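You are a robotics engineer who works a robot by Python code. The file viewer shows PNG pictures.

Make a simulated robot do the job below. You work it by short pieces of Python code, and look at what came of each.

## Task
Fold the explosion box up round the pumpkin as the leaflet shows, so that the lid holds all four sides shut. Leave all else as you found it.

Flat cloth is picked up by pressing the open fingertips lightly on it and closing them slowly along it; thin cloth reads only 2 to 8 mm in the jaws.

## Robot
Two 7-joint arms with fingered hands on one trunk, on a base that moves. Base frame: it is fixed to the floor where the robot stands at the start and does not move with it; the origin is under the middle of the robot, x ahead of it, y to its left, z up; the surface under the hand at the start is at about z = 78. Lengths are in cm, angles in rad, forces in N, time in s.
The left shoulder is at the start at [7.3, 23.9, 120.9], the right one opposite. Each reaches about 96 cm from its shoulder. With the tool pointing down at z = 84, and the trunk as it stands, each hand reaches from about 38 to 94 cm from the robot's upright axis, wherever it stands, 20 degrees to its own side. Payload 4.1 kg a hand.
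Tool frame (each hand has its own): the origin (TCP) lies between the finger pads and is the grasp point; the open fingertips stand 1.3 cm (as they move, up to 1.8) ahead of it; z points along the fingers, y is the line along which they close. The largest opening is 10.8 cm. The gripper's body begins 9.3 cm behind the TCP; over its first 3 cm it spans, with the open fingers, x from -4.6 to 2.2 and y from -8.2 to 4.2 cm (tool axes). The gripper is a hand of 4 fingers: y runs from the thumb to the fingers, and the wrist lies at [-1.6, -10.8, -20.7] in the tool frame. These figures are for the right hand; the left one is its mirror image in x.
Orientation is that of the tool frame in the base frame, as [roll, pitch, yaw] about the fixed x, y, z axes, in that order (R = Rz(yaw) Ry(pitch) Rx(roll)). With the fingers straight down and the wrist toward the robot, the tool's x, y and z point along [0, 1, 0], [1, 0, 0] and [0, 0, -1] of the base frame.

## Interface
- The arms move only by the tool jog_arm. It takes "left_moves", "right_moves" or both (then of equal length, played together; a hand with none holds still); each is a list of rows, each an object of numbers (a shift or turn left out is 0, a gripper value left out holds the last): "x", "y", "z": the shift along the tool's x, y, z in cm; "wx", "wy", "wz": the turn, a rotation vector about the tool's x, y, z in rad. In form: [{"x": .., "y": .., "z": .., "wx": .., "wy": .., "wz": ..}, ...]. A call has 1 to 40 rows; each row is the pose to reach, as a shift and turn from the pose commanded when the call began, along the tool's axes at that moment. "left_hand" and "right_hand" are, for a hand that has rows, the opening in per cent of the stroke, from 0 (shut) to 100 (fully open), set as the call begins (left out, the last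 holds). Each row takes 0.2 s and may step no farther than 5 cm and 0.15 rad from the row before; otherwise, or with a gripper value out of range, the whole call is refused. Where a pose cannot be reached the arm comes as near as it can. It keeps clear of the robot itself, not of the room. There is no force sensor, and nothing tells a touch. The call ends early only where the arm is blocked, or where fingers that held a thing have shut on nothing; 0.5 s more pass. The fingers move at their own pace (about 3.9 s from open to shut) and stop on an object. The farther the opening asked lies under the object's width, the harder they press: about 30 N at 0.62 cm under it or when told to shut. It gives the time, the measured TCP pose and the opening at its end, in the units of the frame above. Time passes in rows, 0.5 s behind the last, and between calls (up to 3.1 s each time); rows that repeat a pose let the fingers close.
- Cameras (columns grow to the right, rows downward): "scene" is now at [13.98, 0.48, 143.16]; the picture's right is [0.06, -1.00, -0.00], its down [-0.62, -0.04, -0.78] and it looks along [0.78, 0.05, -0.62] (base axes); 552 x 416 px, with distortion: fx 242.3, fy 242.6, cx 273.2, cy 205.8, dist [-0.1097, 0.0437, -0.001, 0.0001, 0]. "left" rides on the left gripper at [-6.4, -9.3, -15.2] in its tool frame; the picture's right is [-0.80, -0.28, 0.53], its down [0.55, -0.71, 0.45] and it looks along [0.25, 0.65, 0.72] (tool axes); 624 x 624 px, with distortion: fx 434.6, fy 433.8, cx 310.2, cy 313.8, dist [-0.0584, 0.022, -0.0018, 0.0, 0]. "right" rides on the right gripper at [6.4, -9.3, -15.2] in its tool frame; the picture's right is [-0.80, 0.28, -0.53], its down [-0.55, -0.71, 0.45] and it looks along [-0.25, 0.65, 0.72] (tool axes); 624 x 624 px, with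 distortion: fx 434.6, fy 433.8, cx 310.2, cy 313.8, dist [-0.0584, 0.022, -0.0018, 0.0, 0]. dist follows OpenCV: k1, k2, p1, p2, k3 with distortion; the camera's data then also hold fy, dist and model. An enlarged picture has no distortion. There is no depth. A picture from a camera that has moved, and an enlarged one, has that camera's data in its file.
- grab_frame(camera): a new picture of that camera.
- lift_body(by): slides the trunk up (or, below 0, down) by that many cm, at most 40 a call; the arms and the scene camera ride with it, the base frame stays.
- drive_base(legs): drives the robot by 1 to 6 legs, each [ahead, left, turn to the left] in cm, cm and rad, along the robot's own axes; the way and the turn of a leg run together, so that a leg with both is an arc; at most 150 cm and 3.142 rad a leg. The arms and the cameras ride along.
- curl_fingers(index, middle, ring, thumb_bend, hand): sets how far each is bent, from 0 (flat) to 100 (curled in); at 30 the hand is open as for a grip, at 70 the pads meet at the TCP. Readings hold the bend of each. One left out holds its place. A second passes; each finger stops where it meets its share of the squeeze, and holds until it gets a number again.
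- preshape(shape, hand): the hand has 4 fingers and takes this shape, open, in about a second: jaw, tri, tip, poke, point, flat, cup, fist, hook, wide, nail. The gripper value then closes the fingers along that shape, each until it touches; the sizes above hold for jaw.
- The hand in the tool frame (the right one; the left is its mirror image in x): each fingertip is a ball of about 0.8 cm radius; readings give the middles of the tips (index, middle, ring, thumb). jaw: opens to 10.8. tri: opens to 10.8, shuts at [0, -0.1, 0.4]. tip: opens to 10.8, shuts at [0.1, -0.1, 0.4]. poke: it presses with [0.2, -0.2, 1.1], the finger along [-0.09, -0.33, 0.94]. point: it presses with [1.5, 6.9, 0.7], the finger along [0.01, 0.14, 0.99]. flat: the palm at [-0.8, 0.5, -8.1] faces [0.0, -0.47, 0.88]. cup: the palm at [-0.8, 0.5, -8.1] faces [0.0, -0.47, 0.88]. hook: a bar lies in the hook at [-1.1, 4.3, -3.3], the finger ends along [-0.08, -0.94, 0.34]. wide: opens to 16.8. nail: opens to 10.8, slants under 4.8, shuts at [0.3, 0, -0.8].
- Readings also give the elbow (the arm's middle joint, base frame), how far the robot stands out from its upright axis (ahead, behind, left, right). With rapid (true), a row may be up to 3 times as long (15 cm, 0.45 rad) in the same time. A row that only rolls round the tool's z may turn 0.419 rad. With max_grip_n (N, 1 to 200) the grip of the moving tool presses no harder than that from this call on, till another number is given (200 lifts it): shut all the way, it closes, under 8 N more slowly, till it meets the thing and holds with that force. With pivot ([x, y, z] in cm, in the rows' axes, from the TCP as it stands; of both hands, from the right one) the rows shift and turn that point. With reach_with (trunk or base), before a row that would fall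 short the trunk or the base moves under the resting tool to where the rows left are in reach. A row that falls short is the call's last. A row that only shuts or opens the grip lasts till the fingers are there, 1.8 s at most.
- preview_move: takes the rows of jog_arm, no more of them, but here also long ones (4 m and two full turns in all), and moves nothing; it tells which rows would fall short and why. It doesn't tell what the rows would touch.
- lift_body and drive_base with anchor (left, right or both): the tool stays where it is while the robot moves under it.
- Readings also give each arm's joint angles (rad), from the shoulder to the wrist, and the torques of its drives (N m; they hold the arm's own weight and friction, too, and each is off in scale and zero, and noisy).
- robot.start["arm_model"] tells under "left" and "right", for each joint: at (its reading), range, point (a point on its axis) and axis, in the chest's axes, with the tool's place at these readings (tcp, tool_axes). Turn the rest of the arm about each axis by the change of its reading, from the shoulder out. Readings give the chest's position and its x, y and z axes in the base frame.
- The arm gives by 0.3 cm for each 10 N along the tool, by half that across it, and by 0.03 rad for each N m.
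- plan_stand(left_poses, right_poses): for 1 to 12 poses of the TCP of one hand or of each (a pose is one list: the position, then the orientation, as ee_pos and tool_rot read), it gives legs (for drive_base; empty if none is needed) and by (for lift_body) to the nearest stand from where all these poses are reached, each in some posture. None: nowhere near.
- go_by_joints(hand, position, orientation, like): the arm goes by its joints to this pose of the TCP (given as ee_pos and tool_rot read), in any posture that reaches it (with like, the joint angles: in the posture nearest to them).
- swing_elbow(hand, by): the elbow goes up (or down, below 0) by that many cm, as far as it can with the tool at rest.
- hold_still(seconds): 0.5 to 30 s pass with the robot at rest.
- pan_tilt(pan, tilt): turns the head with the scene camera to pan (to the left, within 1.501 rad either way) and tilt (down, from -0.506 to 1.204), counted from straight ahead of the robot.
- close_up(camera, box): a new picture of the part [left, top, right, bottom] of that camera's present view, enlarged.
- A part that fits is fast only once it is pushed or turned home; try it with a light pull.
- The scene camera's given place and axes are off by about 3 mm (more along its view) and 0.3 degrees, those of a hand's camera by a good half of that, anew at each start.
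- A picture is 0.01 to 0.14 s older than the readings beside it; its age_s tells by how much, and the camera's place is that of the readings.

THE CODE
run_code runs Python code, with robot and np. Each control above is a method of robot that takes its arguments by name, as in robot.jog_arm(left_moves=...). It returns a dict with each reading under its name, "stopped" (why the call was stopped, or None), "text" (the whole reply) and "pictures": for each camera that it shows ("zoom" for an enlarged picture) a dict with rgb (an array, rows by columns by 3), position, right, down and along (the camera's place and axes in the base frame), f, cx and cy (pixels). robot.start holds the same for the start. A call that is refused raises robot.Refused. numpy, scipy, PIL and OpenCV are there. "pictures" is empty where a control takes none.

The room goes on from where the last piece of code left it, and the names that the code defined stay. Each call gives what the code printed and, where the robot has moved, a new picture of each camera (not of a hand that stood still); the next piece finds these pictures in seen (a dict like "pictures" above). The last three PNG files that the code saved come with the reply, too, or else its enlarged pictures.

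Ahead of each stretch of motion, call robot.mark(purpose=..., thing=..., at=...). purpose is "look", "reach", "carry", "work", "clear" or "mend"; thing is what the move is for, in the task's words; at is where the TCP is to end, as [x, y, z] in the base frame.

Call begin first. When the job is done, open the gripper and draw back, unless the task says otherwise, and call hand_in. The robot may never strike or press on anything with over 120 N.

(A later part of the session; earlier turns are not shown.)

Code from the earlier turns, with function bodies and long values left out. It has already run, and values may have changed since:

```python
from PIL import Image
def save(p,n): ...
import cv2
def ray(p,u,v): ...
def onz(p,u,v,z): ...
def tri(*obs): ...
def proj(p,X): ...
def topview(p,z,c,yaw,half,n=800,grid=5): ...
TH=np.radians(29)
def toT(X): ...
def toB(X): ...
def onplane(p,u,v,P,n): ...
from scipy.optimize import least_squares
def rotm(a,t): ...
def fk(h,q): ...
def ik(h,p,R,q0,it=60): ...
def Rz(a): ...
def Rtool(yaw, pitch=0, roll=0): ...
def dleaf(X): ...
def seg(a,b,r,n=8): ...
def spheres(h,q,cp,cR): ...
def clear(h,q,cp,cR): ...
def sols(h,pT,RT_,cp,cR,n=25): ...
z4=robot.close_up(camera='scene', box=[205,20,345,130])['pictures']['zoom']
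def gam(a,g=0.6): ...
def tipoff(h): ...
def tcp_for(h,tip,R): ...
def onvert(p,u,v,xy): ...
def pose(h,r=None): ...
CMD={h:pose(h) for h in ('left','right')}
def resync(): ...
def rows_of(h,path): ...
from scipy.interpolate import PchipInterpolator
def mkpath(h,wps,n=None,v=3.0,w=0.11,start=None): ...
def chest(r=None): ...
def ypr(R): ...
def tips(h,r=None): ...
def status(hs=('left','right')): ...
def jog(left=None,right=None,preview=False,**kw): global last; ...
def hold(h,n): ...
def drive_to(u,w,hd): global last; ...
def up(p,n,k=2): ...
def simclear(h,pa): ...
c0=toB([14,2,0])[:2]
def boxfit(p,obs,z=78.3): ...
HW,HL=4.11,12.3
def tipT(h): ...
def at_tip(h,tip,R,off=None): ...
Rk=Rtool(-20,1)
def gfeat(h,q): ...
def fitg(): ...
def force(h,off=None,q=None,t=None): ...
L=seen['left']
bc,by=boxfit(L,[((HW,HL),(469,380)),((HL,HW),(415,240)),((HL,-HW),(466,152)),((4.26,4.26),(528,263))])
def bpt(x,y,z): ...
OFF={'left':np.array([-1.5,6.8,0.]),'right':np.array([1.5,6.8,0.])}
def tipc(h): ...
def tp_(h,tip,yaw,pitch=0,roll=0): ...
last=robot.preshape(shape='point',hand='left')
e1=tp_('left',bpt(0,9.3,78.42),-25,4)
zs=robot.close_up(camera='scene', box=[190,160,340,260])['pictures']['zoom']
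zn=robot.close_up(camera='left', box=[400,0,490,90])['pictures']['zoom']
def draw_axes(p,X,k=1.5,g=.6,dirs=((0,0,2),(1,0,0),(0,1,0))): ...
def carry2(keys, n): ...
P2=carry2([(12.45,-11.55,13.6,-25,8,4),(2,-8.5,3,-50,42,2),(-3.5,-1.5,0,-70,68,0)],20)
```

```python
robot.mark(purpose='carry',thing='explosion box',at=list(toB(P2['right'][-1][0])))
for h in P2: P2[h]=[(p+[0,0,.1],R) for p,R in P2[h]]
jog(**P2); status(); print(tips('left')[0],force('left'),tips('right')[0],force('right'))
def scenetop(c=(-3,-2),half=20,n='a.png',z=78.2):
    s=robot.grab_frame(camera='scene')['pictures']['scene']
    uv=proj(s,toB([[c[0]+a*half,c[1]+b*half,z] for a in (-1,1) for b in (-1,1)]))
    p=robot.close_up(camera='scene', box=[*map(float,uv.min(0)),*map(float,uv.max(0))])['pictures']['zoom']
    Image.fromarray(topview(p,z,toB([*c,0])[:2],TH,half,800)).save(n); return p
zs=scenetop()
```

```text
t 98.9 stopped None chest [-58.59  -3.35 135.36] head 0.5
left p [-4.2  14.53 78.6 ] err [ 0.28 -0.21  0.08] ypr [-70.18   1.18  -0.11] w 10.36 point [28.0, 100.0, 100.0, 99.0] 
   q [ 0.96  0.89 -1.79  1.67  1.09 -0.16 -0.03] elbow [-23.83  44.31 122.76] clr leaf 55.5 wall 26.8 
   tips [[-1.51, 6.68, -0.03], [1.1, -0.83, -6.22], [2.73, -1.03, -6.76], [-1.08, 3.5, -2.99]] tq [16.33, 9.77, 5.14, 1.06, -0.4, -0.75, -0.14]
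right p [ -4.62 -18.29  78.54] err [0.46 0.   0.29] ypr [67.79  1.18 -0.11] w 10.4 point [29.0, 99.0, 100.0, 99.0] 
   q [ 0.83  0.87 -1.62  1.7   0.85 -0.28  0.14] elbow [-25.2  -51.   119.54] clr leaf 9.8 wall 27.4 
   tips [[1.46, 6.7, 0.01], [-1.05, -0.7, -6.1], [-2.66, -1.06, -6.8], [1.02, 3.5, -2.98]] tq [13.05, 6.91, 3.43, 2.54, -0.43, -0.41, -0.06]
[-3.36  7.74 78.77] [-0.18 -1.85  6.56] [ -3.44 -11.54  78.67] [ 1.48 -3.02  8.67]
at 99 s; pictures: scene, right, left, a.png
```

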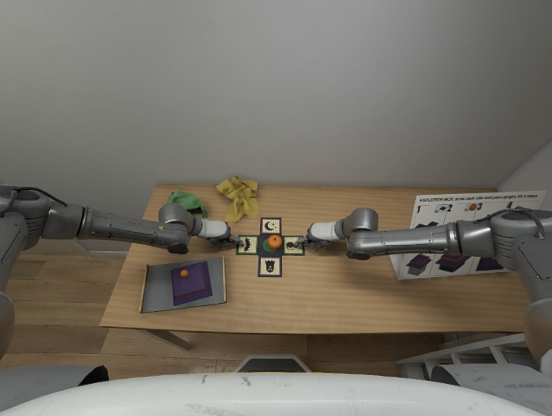

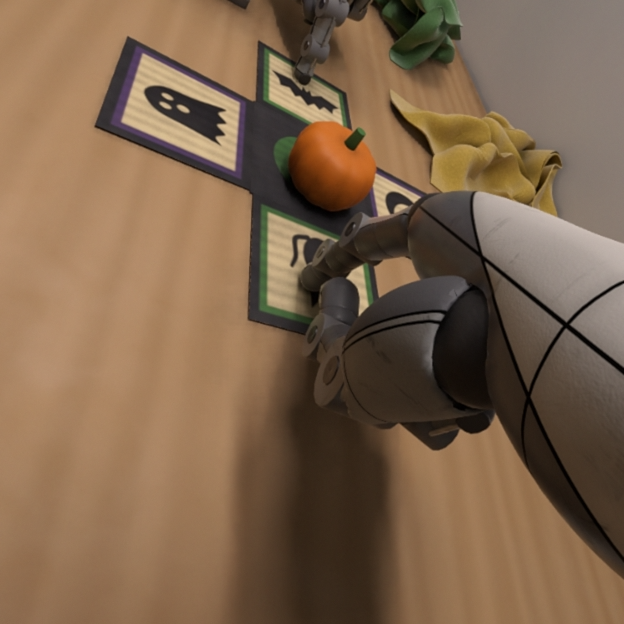

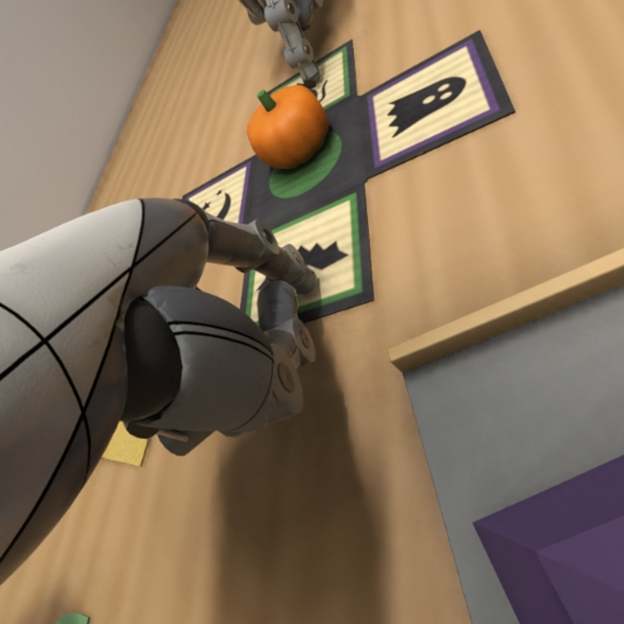

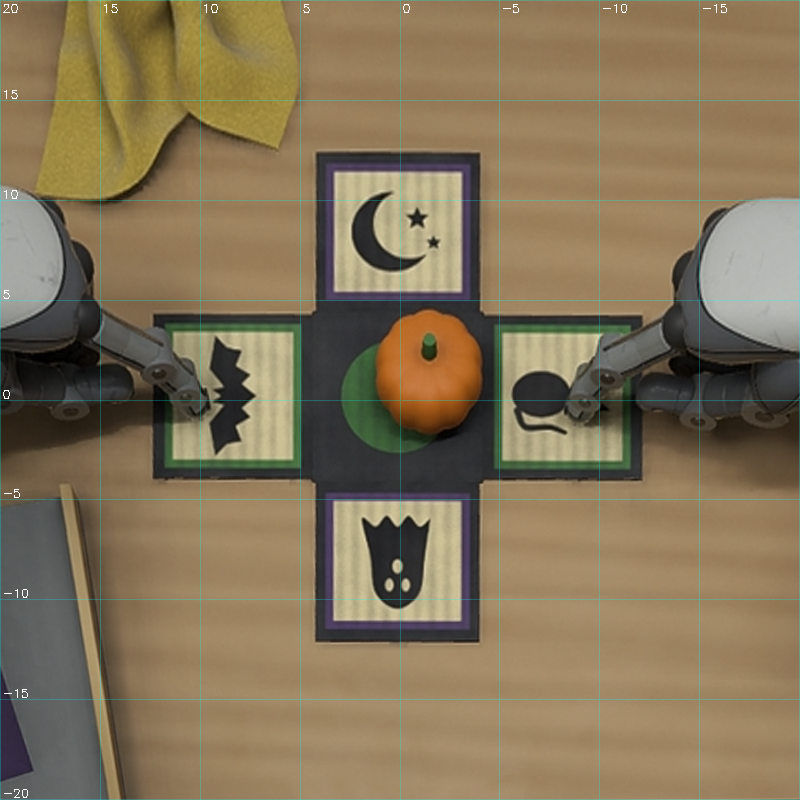

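```python
L=seen['left'];Rr_=seen['right']
bc,by=boxfit(L,[((-HW,HL),(374,300)),((-HL,HW),(515,112)),((-HL,-HW),(480,30)),((-HW,-HL),(352,39)),((-4.26,4.26),(366,181))],78.2)
bc2,by2=boxfit(Rr_,[((-HW,-HL),(248,320)),((-HL,-HW),(95,125)),((-HL,HW),(128,36)),((-HW,HL),(258,40)),((HW,HL),(347,92))],78.2)
for a,b in [((374,300),(258,40)),((515,112),(128,36)),((480,30),(95,125)),((352,39),(248,320))]: print(toT(tri((L,*a),(Rr_,*b))[0]))
PK=toT(tri((L,288,127),(Rr_,332,167))[0]); print('pumpkin',PK)
robot.mark(purpose='mend',thing='pumpkin',at=list(toB(tp_('right',[PK[0],-5.3,80],68,-4)[0])))
T=tipc('right')
pa=mkpath('right',[tp_('right',[T[0]+.1,T[1]+.2,79.7],68,-1),tp_('right',[PK[0]-.4,-7.6,80],68,-4),tp_('right',[PK[0]-.4,-5.25,80],68,-4)],n=10)
jog(right=pa); status(['right']); print(tips('right')[0]); zs=scenetop()
```

```text
box [-2.87 -2.37] yaw -0.1 scale 1.004 res [0.06 0.09 0.03 0.09 0.02]
box [-2.99 -2.07] yaw -0.2 scale 1.019 res [0.3  0.16 0.06 0.08 0.42]
[-7.11 10.06 78.32]
[-15.22   1.94  78.29]
[-15.27  -6.38  78.28]
[ -7.11 -14.63  78.21]
pumpkin [-2.94 -3.88 80.22]
t 101.4 stopped None chest [-58.48  -3.4  135.48] head 0.5
right p [ -4.43 -12.    80.54] err [0.06 0.11 0.07] ypr [68.14 -3.93 -0.11] w 0.0 point [28.0, 99.0, 100.0, 99.0] 
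   q [ 0.89  0.76 -1.61  1.72  0.8  -0.49  0.28] elbow [-22.23 -46.77 118.81] clr leaf 12.9 wall 26.8 
   tips [[1.54, 6.85, -0.03], [-1.05, -0.7, -6.1], [-2.66, -1.06, -6.8], [1.02, 3.5, -2.98]] tq [17.65, 7.98, 7.53, 3.45, -0.98, 0.56, 0.06]
[-3.31 -5.08 80.1 ]
at 101 s; pictures: scene, right, a.png
```

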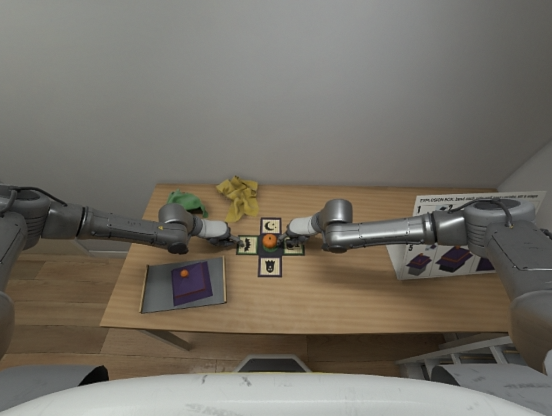

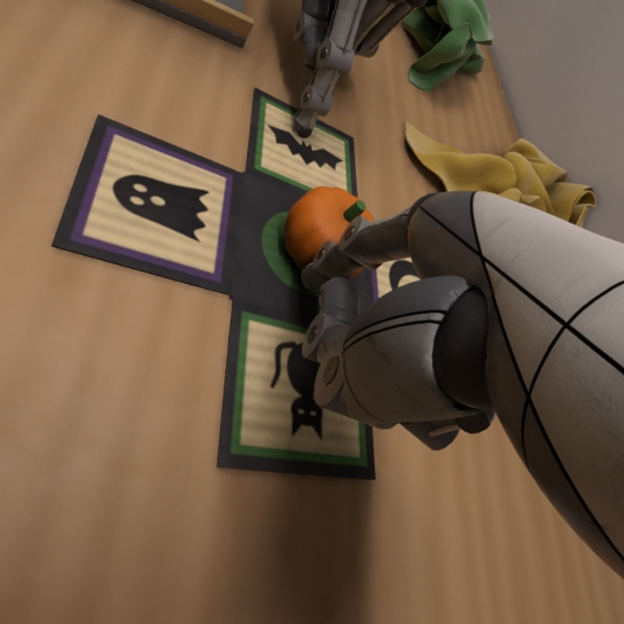

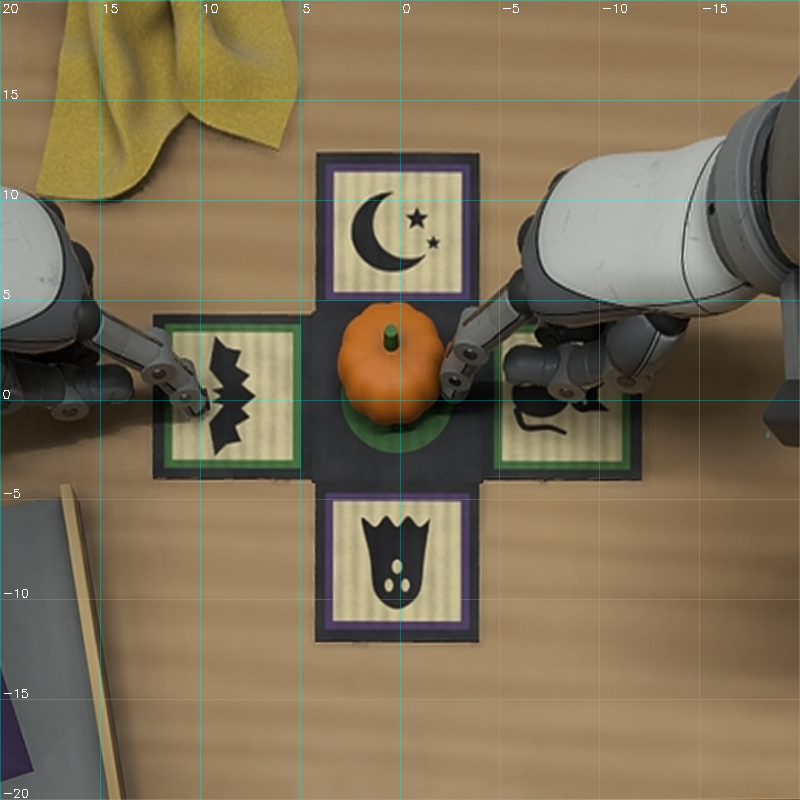

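```python
CU=-2.95; CW=-2.27; YL,YR=-76,76; PT=-3
eL=tp_('left',[CU-.3,CW+13.65,78.38],YL,PT); eR=tp_('right',[CU-.3,CW-13.7,78.3],YR,PT)
robot.mark(purpose='reach',thing='left and right sides of the box',at=list(toB(eR[0])))
TLc=tipc('left')
pr=mkpath('right',[tp_('right',[CU-.3,CW-11,80.3],YR-3,PT),tp_('right',[CU-.3,CW-13.7,79.8],YR,PT),eR],n=14)
pl=hold('left',4)+mkpath('left',[tp_('left',[CU-.3,TLc[1]+.3,79.6],-70,-1),tp_('left',[CU-.3,CW+13.5,79.6],YL,PT),eL],n=10)
print(simclear('right',pr)[0].min())
jog(left=pl,right=pr); status()
def ft():
    for h in ('left','right'): print(h,'tip',pose(h)[0]+pose(h)[1]@OFF[h],'rd',last[h+'_fingertips'][0],'cmd',tipc(h),'F',force(h))
def zoomat(cam,X,half):
    s=robot.grab_frame(camera=cam)['pictures'][cam]; uv=proj(s,toB(X))[0]; H,W=s['rgb'].shape[:2]; hy=half*H/W
    uv=np.clip(uv,[half,hy],[W-half,H-hy])
    return robot.close_up(camera=cam, box=[float(uv[0]-half),float(uv[1]-hy),float(uv[0]+half),float(uv[1]+hy)])['pictures']['zoom']
def tipviews(half=45,sh=20):
    a=zoomat('right',tips('left')[0],half); b=zoomat('left',tips('right')[0],half)
    Image.fromarray(gam(np.hstack([a['rgb'],b['rgb']]),.7)).save('a.png')
    c=zoomat('scene',tips('left')[0],sh); d=zoomat('scene',tips('right')[0],sh)
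    Image.fromarray(gam(np.hstack([c['rgb'],d['rgb']]),.7)).save('b.png'); return a,b,c,d
ft(); V=tipviews()
```

```text
5.701760860468517
t 104.7 stopped None chest [-58.6   -3.37 135.32] head 0.5
left p [-3.16 18.12 78.93] err [ 0.27 -0.22  0.19] ypr [-76.03  -2.33   0.29] w 10.36 point [28.0, 100.0, 100.0, 99.0] 
   q [ 1.31  0.76 -2.36  1.6   1.29  0.19 -0.02] elbow [-16.64  37.99 131.11] clr leaf 58.7 wall 25.0 
   tips [[-1.39, 6.68, 0.02], [1.1, -0.83, -6.22], [2.73, -1.03, -6.76], [-1.08, 3.5, -2.99]] tq [18.39, 5.37, 4.3, 0.25, -0.31, 0.05, -0.14]
right p [ -3.3  -22.89  78.88] err [0.14 0.03 0.22] ypr [75.82 -2.44 -0.11] w 0.0 point [27.0, 99.0, 100.0, 99.0] 
   q [ 1.09  0.88 -1.89  1.65  1.52 -0.19 -0.44] elbow [-20.28 -49.05 125.98] clr leaf 5.4 wall 25.6 
   tips [[1.42, 6.77, -0.02], [-1.05, -0.83, -6.09], [-2.66, -1.06, -6.8], [1.02, 3.5, -2.98]] tq [16.5, 7.49, 4.71, 1.62, -0.44, -0.04, -0.01]
left tip [-2.98 11.16 78.65] rd [-1.39, 6.68, 0.02] cmd [-3.25 11.38 78.38] F [0.94 1.71 5.88]
right tip [ -3.09 -15.94  78.59] rd [1.42, 6.77, -0.02] cmd [ -3.25 -15.97  78.3 ] F [ 1.47 -1.94  4.47]
at 105 s; pictures: scene, right, left, a.png, b.png
```

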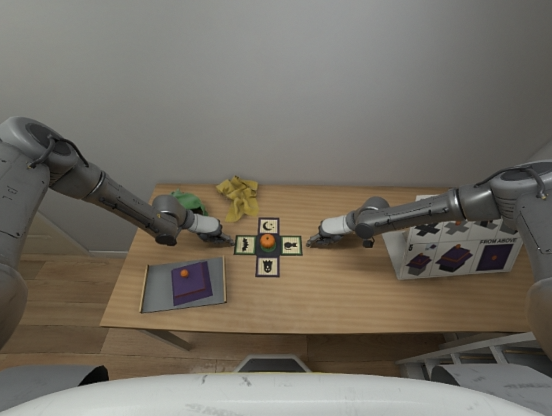

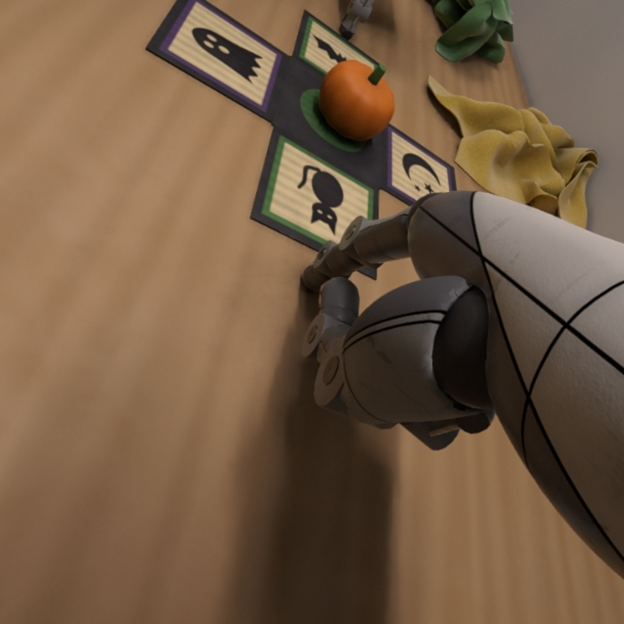

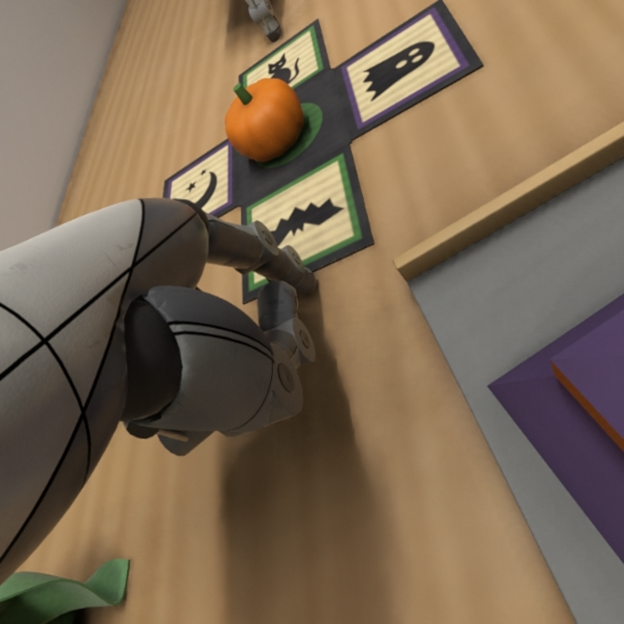

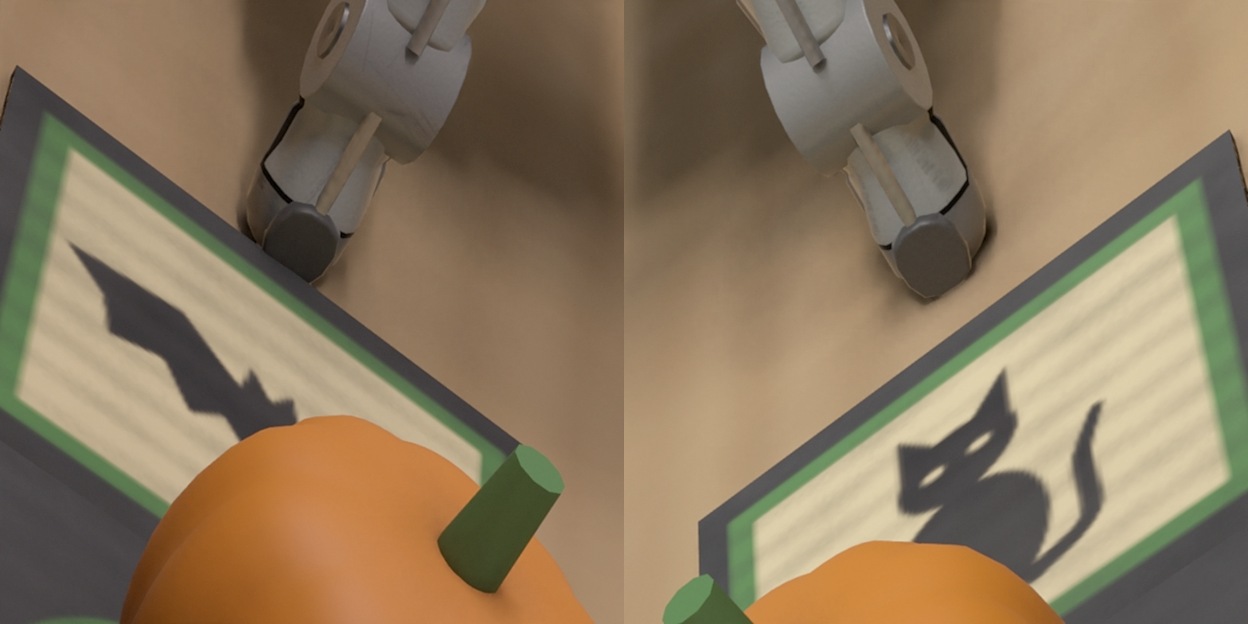

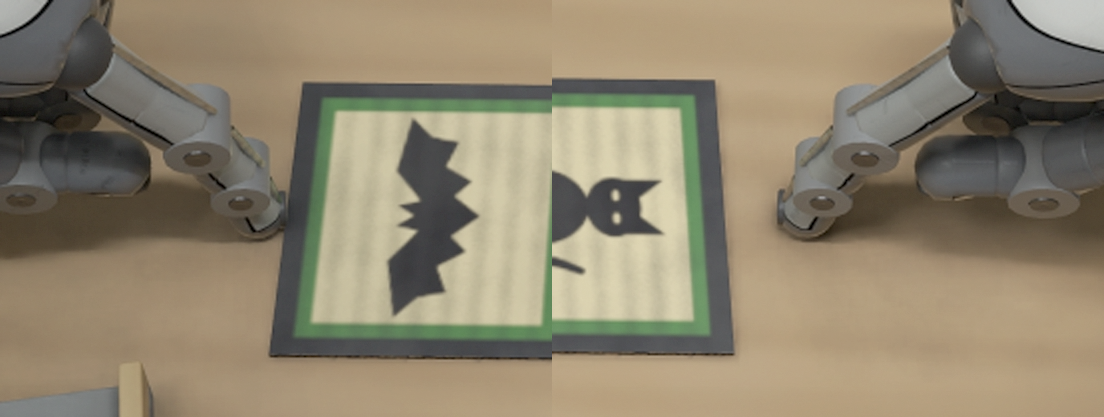

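```python
robot.mark(purpose='work',thing='left and right sides of the box',at=list(toB(tp_('right',[CU,CW-2,86],YR,PT)[0])))
TL0=tipc('left')+[0,-.5,0]; TR0=tipc('right')+[0,1.4,0]
jog(left=mkpath('left',[tp_('left',TL0,YL,PT)],n=5),right=mkpath('right',[tp_('right',TR0,YR,PT)],n=5)); ft(); V=tipviews()
```

```text
left tip [-2.81 10.86 78.59] rd [-1.54, 6.63, -0.04] cmd [-3.25 10.88 78.38] F [0.64 2.73 6.79]
right tip [ -2.98 -14.64  78.7 ] rd [1.48, 6.67, -0.03] cmd [ -3.25 -14.57  78.3 ] F [-0.   -4.77  9.13]
at 106 s; pictures: scene, right, left, a.png, b.png
```

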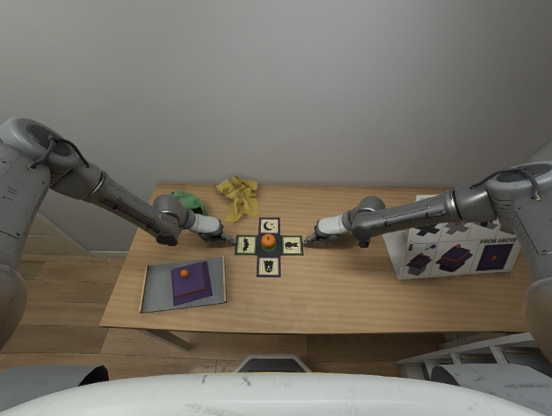

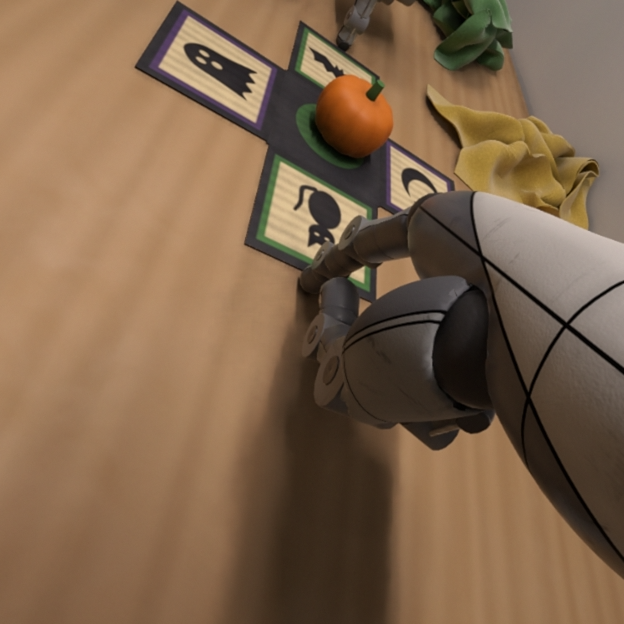

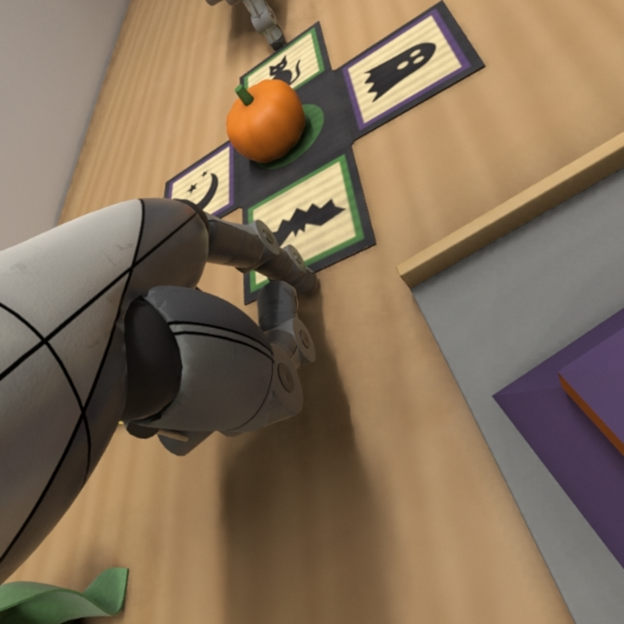

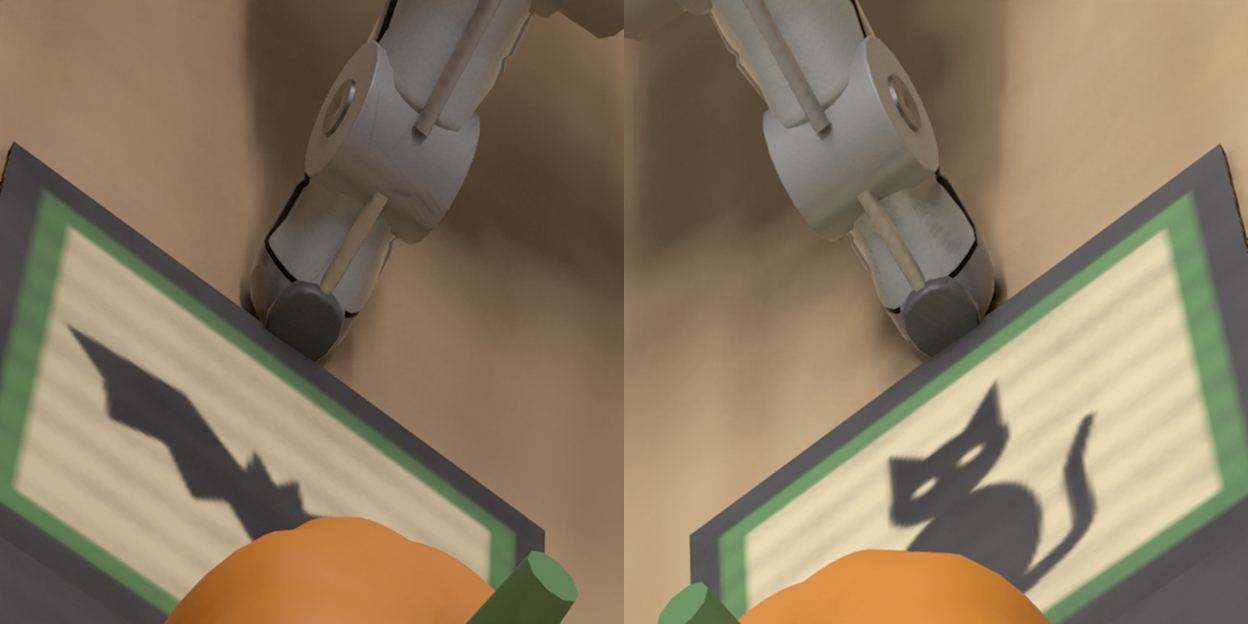

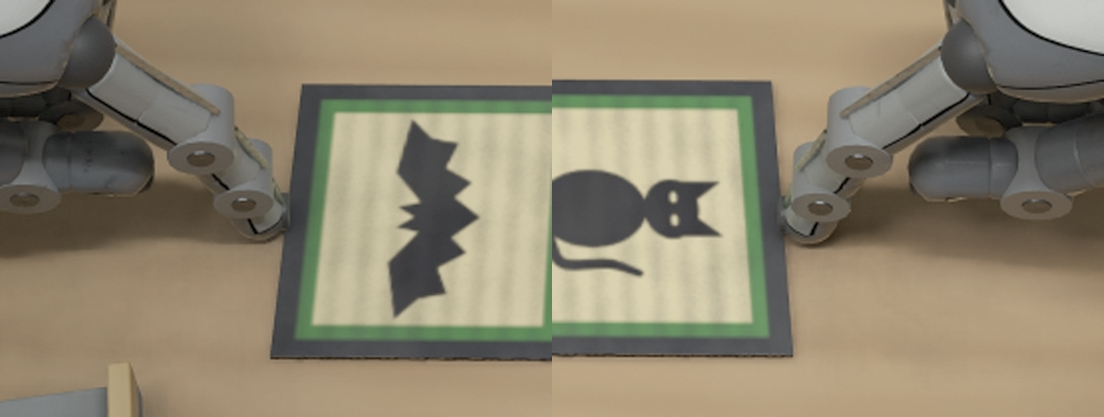

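```python
LF=8.05
A0={'left':TL0+[0,-.1,.22],'right':TR0+[0,.1,.32]}
def arc(h,phi,extra=0,dz=0):
    s=-1 if h=='left' else 1; f=np.radians(phi)
    return A0[h]+[0,s*(LF*(1-np.cos(f))+extra),LF*np.sin(f)+dz]
Y={'left':YL,'right':YR}
ph=[0,2,5,9,13,16]
jog(**{h:[tp_(h,arc(h,f),Y[h],PT) for f in ph] for h in Y}); ft(); V=tipviews()
```

```text
left tip [-2.81 10.61 80.69] rd [-1.56, 6.6, 0.06] cmd [-3.25 10.47 80.82] F [-0.94  4.56  0.99]
right tip [ -3.   -14.33  80.71] rd [1.48, 6.67, -0.03] cmd [ -3.25 -14.16  80.84] F [-0.13 -4.05  1.43]
at 108 s; pictures: scene, right, left, a.png, b.png
```

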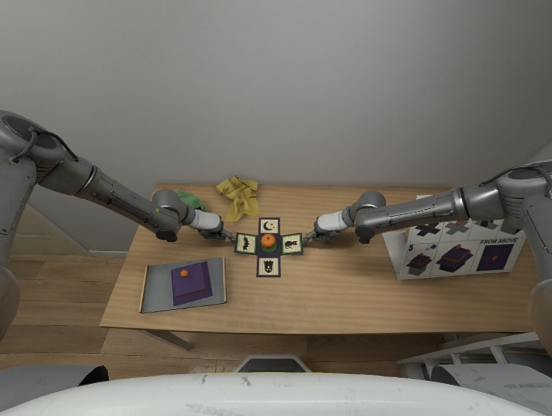

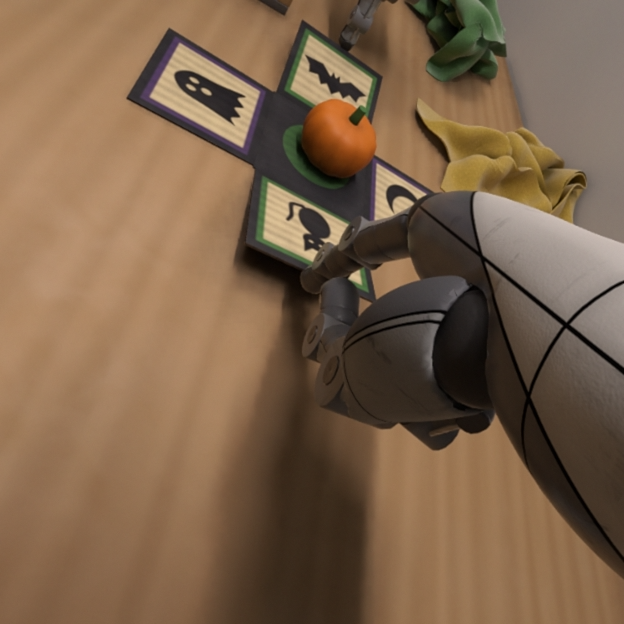

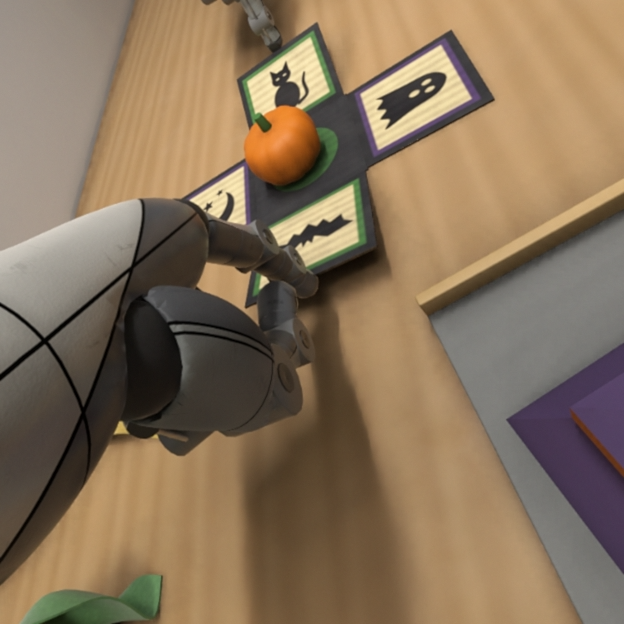

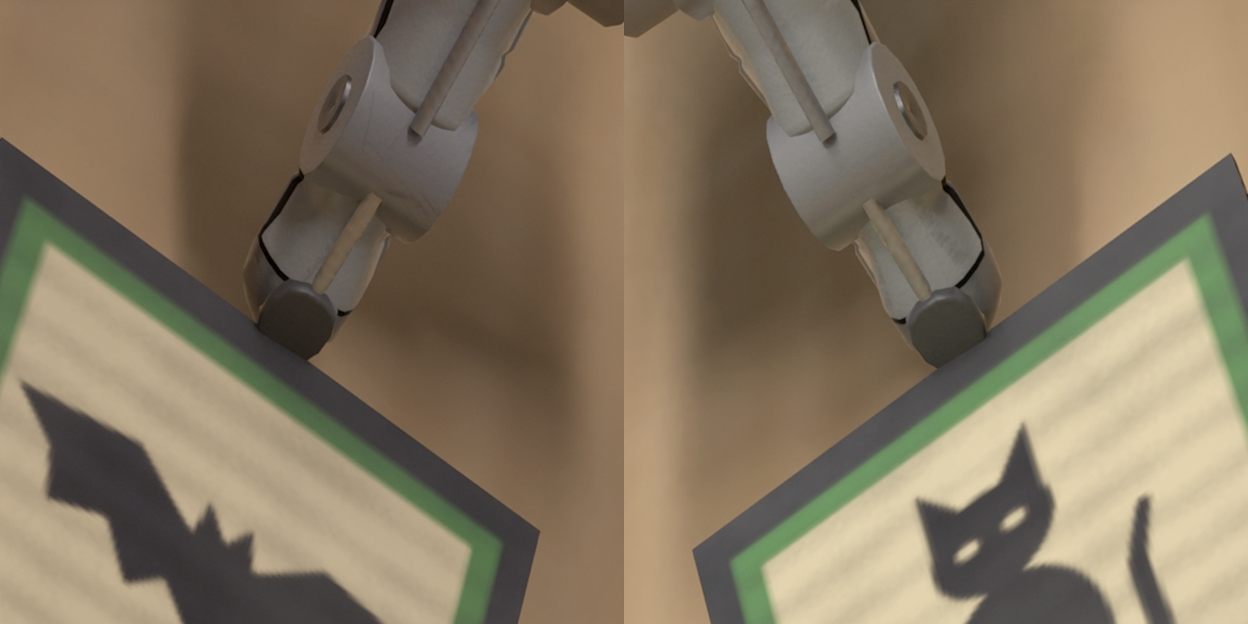

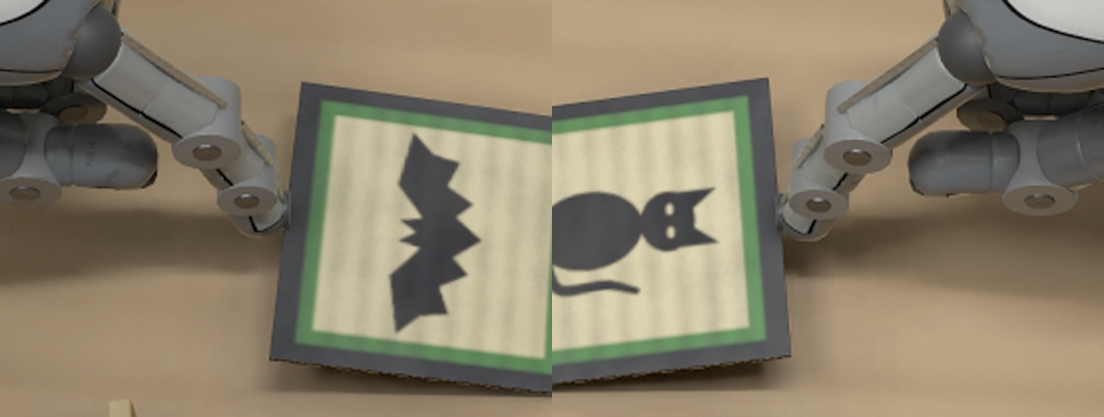

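```python
ph=[20,26,33,40,47,54,60,64]; lag=[0,0,0,-.03,-.1,-.25,-.45,-.6]
jog(**{h:[tp_(h,arc(h,f,0,d),Y[h],PT) for f,d in zip(ph,lag)] for h in Y}); ft(); V=tipviews(60,26); status()
```

```text
left tip [-3.07  6.34 85.13] rd [-1.49, 6.79, 0.02] cmd [-3.25  6.26 85.24] F [-1.12  0.15  0.53]
right tip [-3.04 -9.96 85.22] rd [1.5, 6.79, -0.03] cmd [-3.25 -9.95 85.26] F [ 1.51  0.97 -1.74]
t 110.5 stopped None chest [-58.43  -3.31 135.28] head 0.5
left p [-3.24 13.3  85.47] err [ 0.2   0.09 -0.12] ypr [-76.14  -2.84   0.11] w 0.0 point [27.0, 100.0, 100.0, 99.0] 
   q [ 1.27  0.9  -2.03  1.8   1.17 -0.15  0.03] elbow [-18.98  42.   131.53] clr leaf 53.1 wall 25.1 
   tips [[-1.49, 6.79, 0.02], [1.1, -0.83, -6.22], [2.73, -1.03, -6.76], [-1.08, 3.5, -2.99]] tq [20.42, 8.0, 8.47, 1.21, -0.69, 0.67, 0.02]
right p [ -3.24 -16.91  85.59] err [ 0.19 -0.01 -0.02] ypr [75.87 -3.07 -0.06] w 0.03 point [27.0, 99.0, 100.0, 99.0] 
   q [ 1.09  0.9  -1.75  1.82  1.15 -0.37 -0.03] elbow [-20.66 -49.81 126.88] clr leaf 12.3 wall 25.1 
   tips [[1.5, 6.79, -0.03], [-1.15, -0.71, -6.04], [-2.66, -1.06, -6.8], [1.02, 3.5, -2.98]] tq [19.05, 9.54, 7.39, 2.31, -0.76, 0.54, 0.13]
at 111 s; pictures: scene, right, left, a.png, b.png
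```

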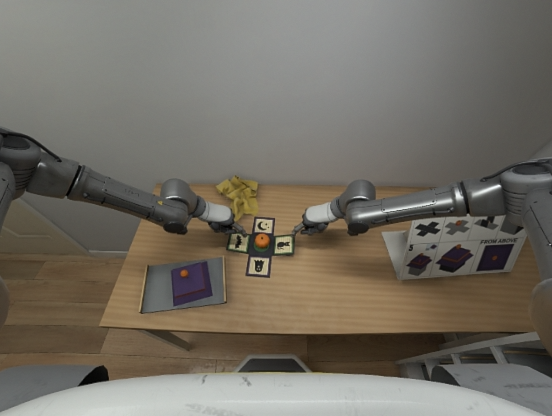

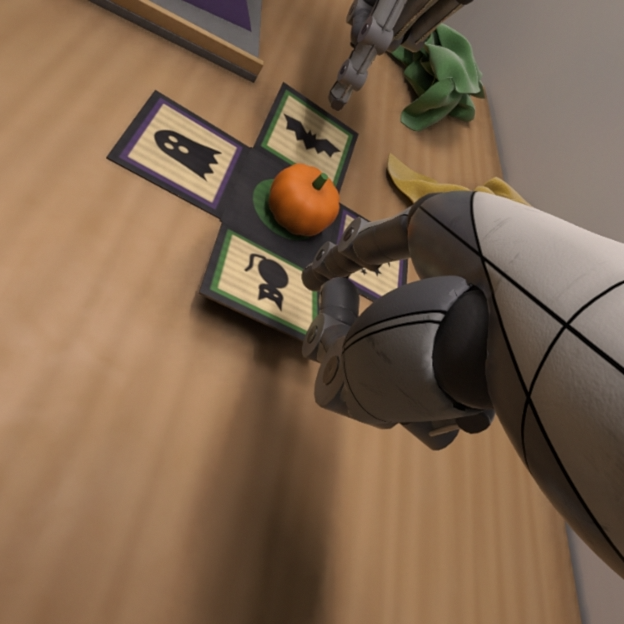

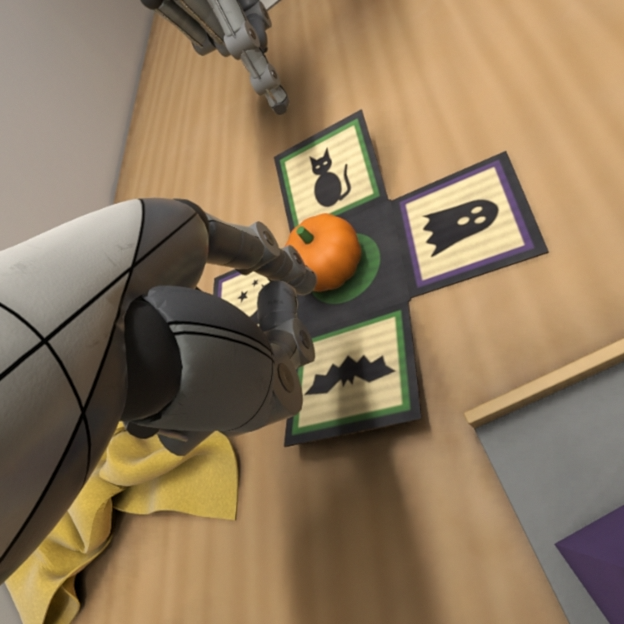

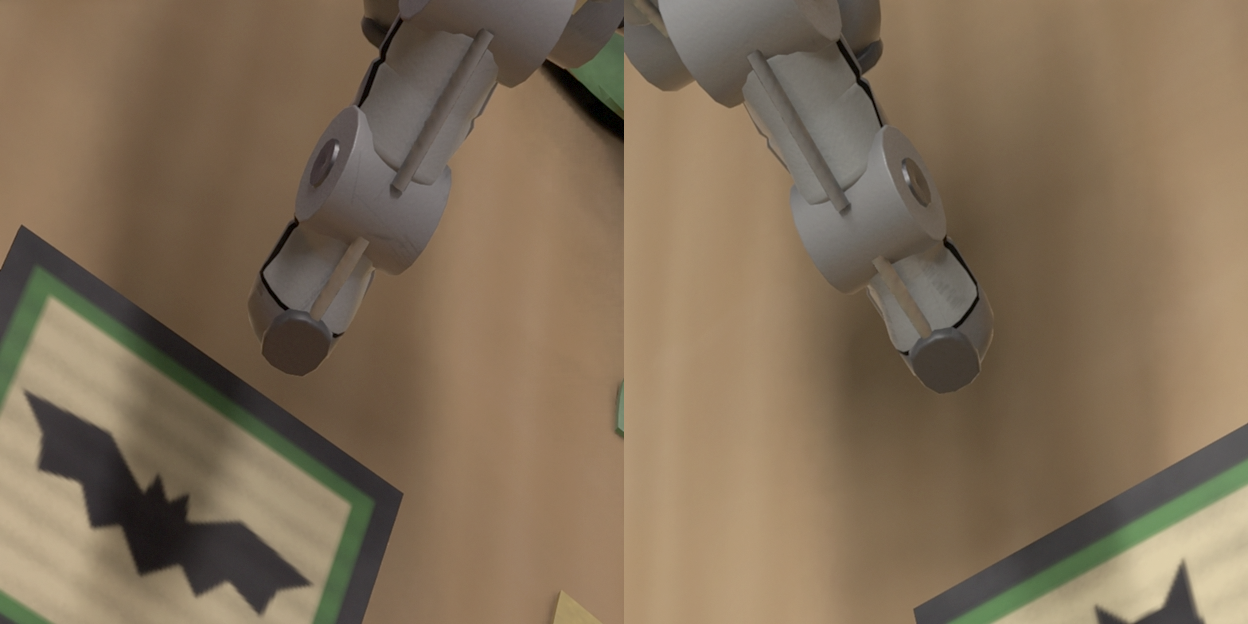

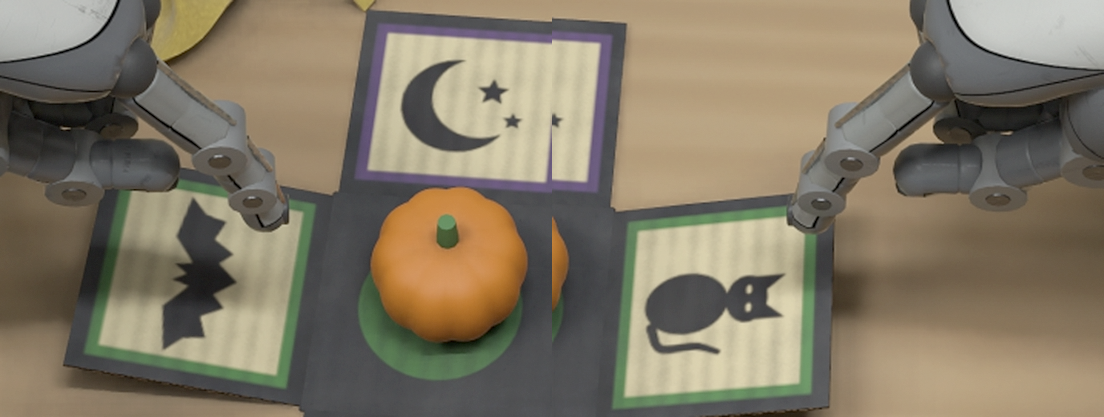

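```python
FN=['moon','bat','ghost','cat']; HB=4.26; ZB=78.25
def corner(st,f,side,r=LF,hw=HW):
    # side +1: counter-clockwise side of the flap
    i=FN.index(f); a=np.radians(st[3+i]); R=Rz(np.radians(st[2]+90*i))
    return np.array([st[0],st[1],ZB])+R@np.array([HB+r*np.cos(a),side*hw,r*np.sin(a)])
def fitbox(obs,st0,fixed=()):
    st0=np.array(st0,float); cams=list({id(o[0]):o[0] for o in obs}.values()); ids=[id(c) for c in cams]
    def res(x):
        st=x[:7]; out=[]
        for p,f,side,r,uv in obs:
            k=ids.index(id(p)); X=toB(corner(st,f,side,r,HW if r>0 else HB)+x[7+3*k:10+3*k]); o,d=ray(p,*uv); out+=list(np.cross(X-o,d)/.06)
        out+=list(x[7:]/.15); out+=[(st[3+i]-st0[3+i])/(0.5 if FN[i] in fixed else 60) for i in range(4)]
        return out
    s=least_squares(res,np.r_[st0,np.zeros(3*len(cams))]); print('box',s.x[:3],dict(zip(FN,np.round(s.x[3:7],1).tolist())),'bias',s.x[7:],'cost %.1f'%s.cost); return s.x[:7]
L=seen['left'];Rr_=seen['right']
ST=fitbox([(L,'bat',1,LF,(421,419)),(L,'bat',-1,LF,(284,447)),(L,'ghost',-1,LF,(549,252)),(L,'ghost',1,LF,(506,150)),(L,'cat',-1,LF,(361,109)),(L,'cat',1,LF,(274,157)),(L,'bat',1,0,(409,299)),(L,'cat',-1,0,(388,198)),
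(Rr_,'bat',1,LF,(284,82)),(Rr_,'bat',-1,LF,(359,134)),(Rr_,'ghost',-1,LF,(156,90)),(Rr_,'ghost',1,LF,(106,157)),(Rr_,'cat',-1,LF,(199,292)),(Rr_,'cat',-1,0,(219,219)),(Rr_,'bat',1,0,(254,147))],[-3,0,-4,0,10,0,15],('moon',))
print(toT(tri((L,302,231),(Rr_,324,177))[0]))
zs=scenetop()
```

```text
box [-2.77  0.99 -4.31] {'moon': 0.0, 'bat': 11.3, 'ghost': -0.7, 'cat': 17.2} bias [ 0.09  0.09  0.05 -0.09 -0.09  0.02] cost 13.4
[-2.26  0.71 82.72]
at 111 s; pictures: a.png
```

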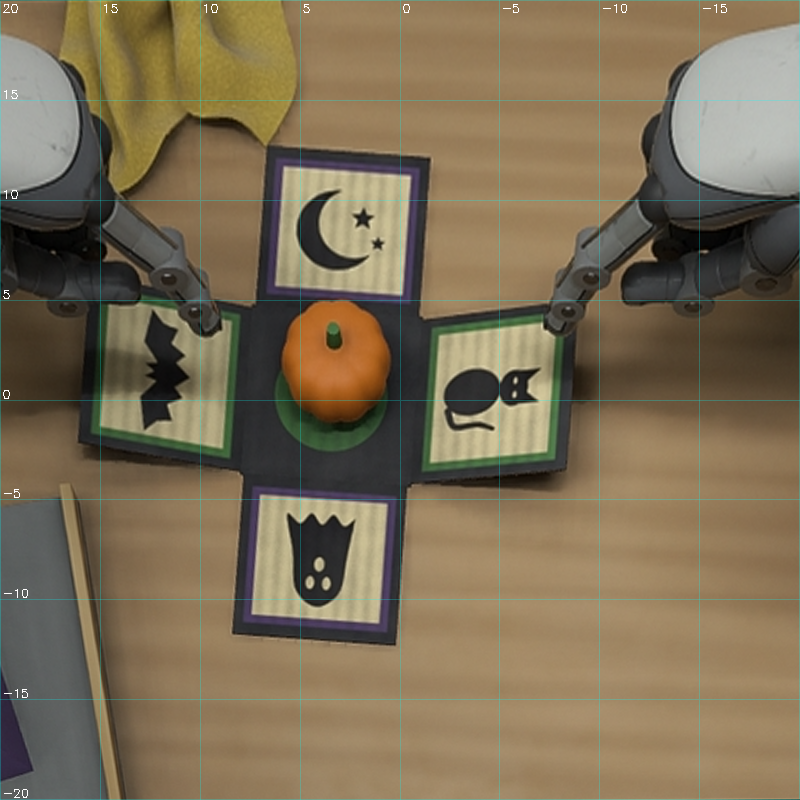

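```python
Z0=78.6; NF=0.52
def ftip(h,c,yaw,phi,extra=0,below=0.9,z=None):
    s=1 if h=='left' else -1; f=np.radians(phi); d=Rz(np.radians(yaw))@[0,s,0]
    X=np.array([c[0]-.3,c[1],0])+d*(HB+LF*np.cos(f)+NF-extra); X[2]=Z0+LF*np.sin(f)-below if z is None else z
    return X
c_=ST[:2].copy(); yw=ST[2]; f0={'left':ST[4],'right':ST[6]}
robot.mark(purpose='mend',thing='left and right sides of the box',at=list(toB(tp_('right',ftip('right',c_,yw,17),YR,PT)[0])))
P={}
for h in Y:
    P[h]=mkpath(h,[tp_(h,ftip(h,c_,yw,f0[h],-1.0,-1.5),Y[h],PT),tp_(h,ftip(h,c_,yw,f0[h],-.9,.9),Y[h],PT),tp_(h,ftip(h,c_,yw,f0[h],.12,.95),Y[h],PT)],n=11)
jog(**P); ft(); V=tipviews(60,26)
```

```text
left tip [-1.94 13.44 79.16] rd [-1.5, 6.59, 0.03] cmd [-2.13 13.51 79.23] F [ 1.02  1.31 -0.73]
right tip [ -3.8  -11.39  79.88] rd [1.51, 6.7, -0.02] cmd [ -4.   -11.32  80.03] F [ 1.52 -0.71 -1.41]
at 114 s; pictures: scene, right, left, a.png, b.png
```

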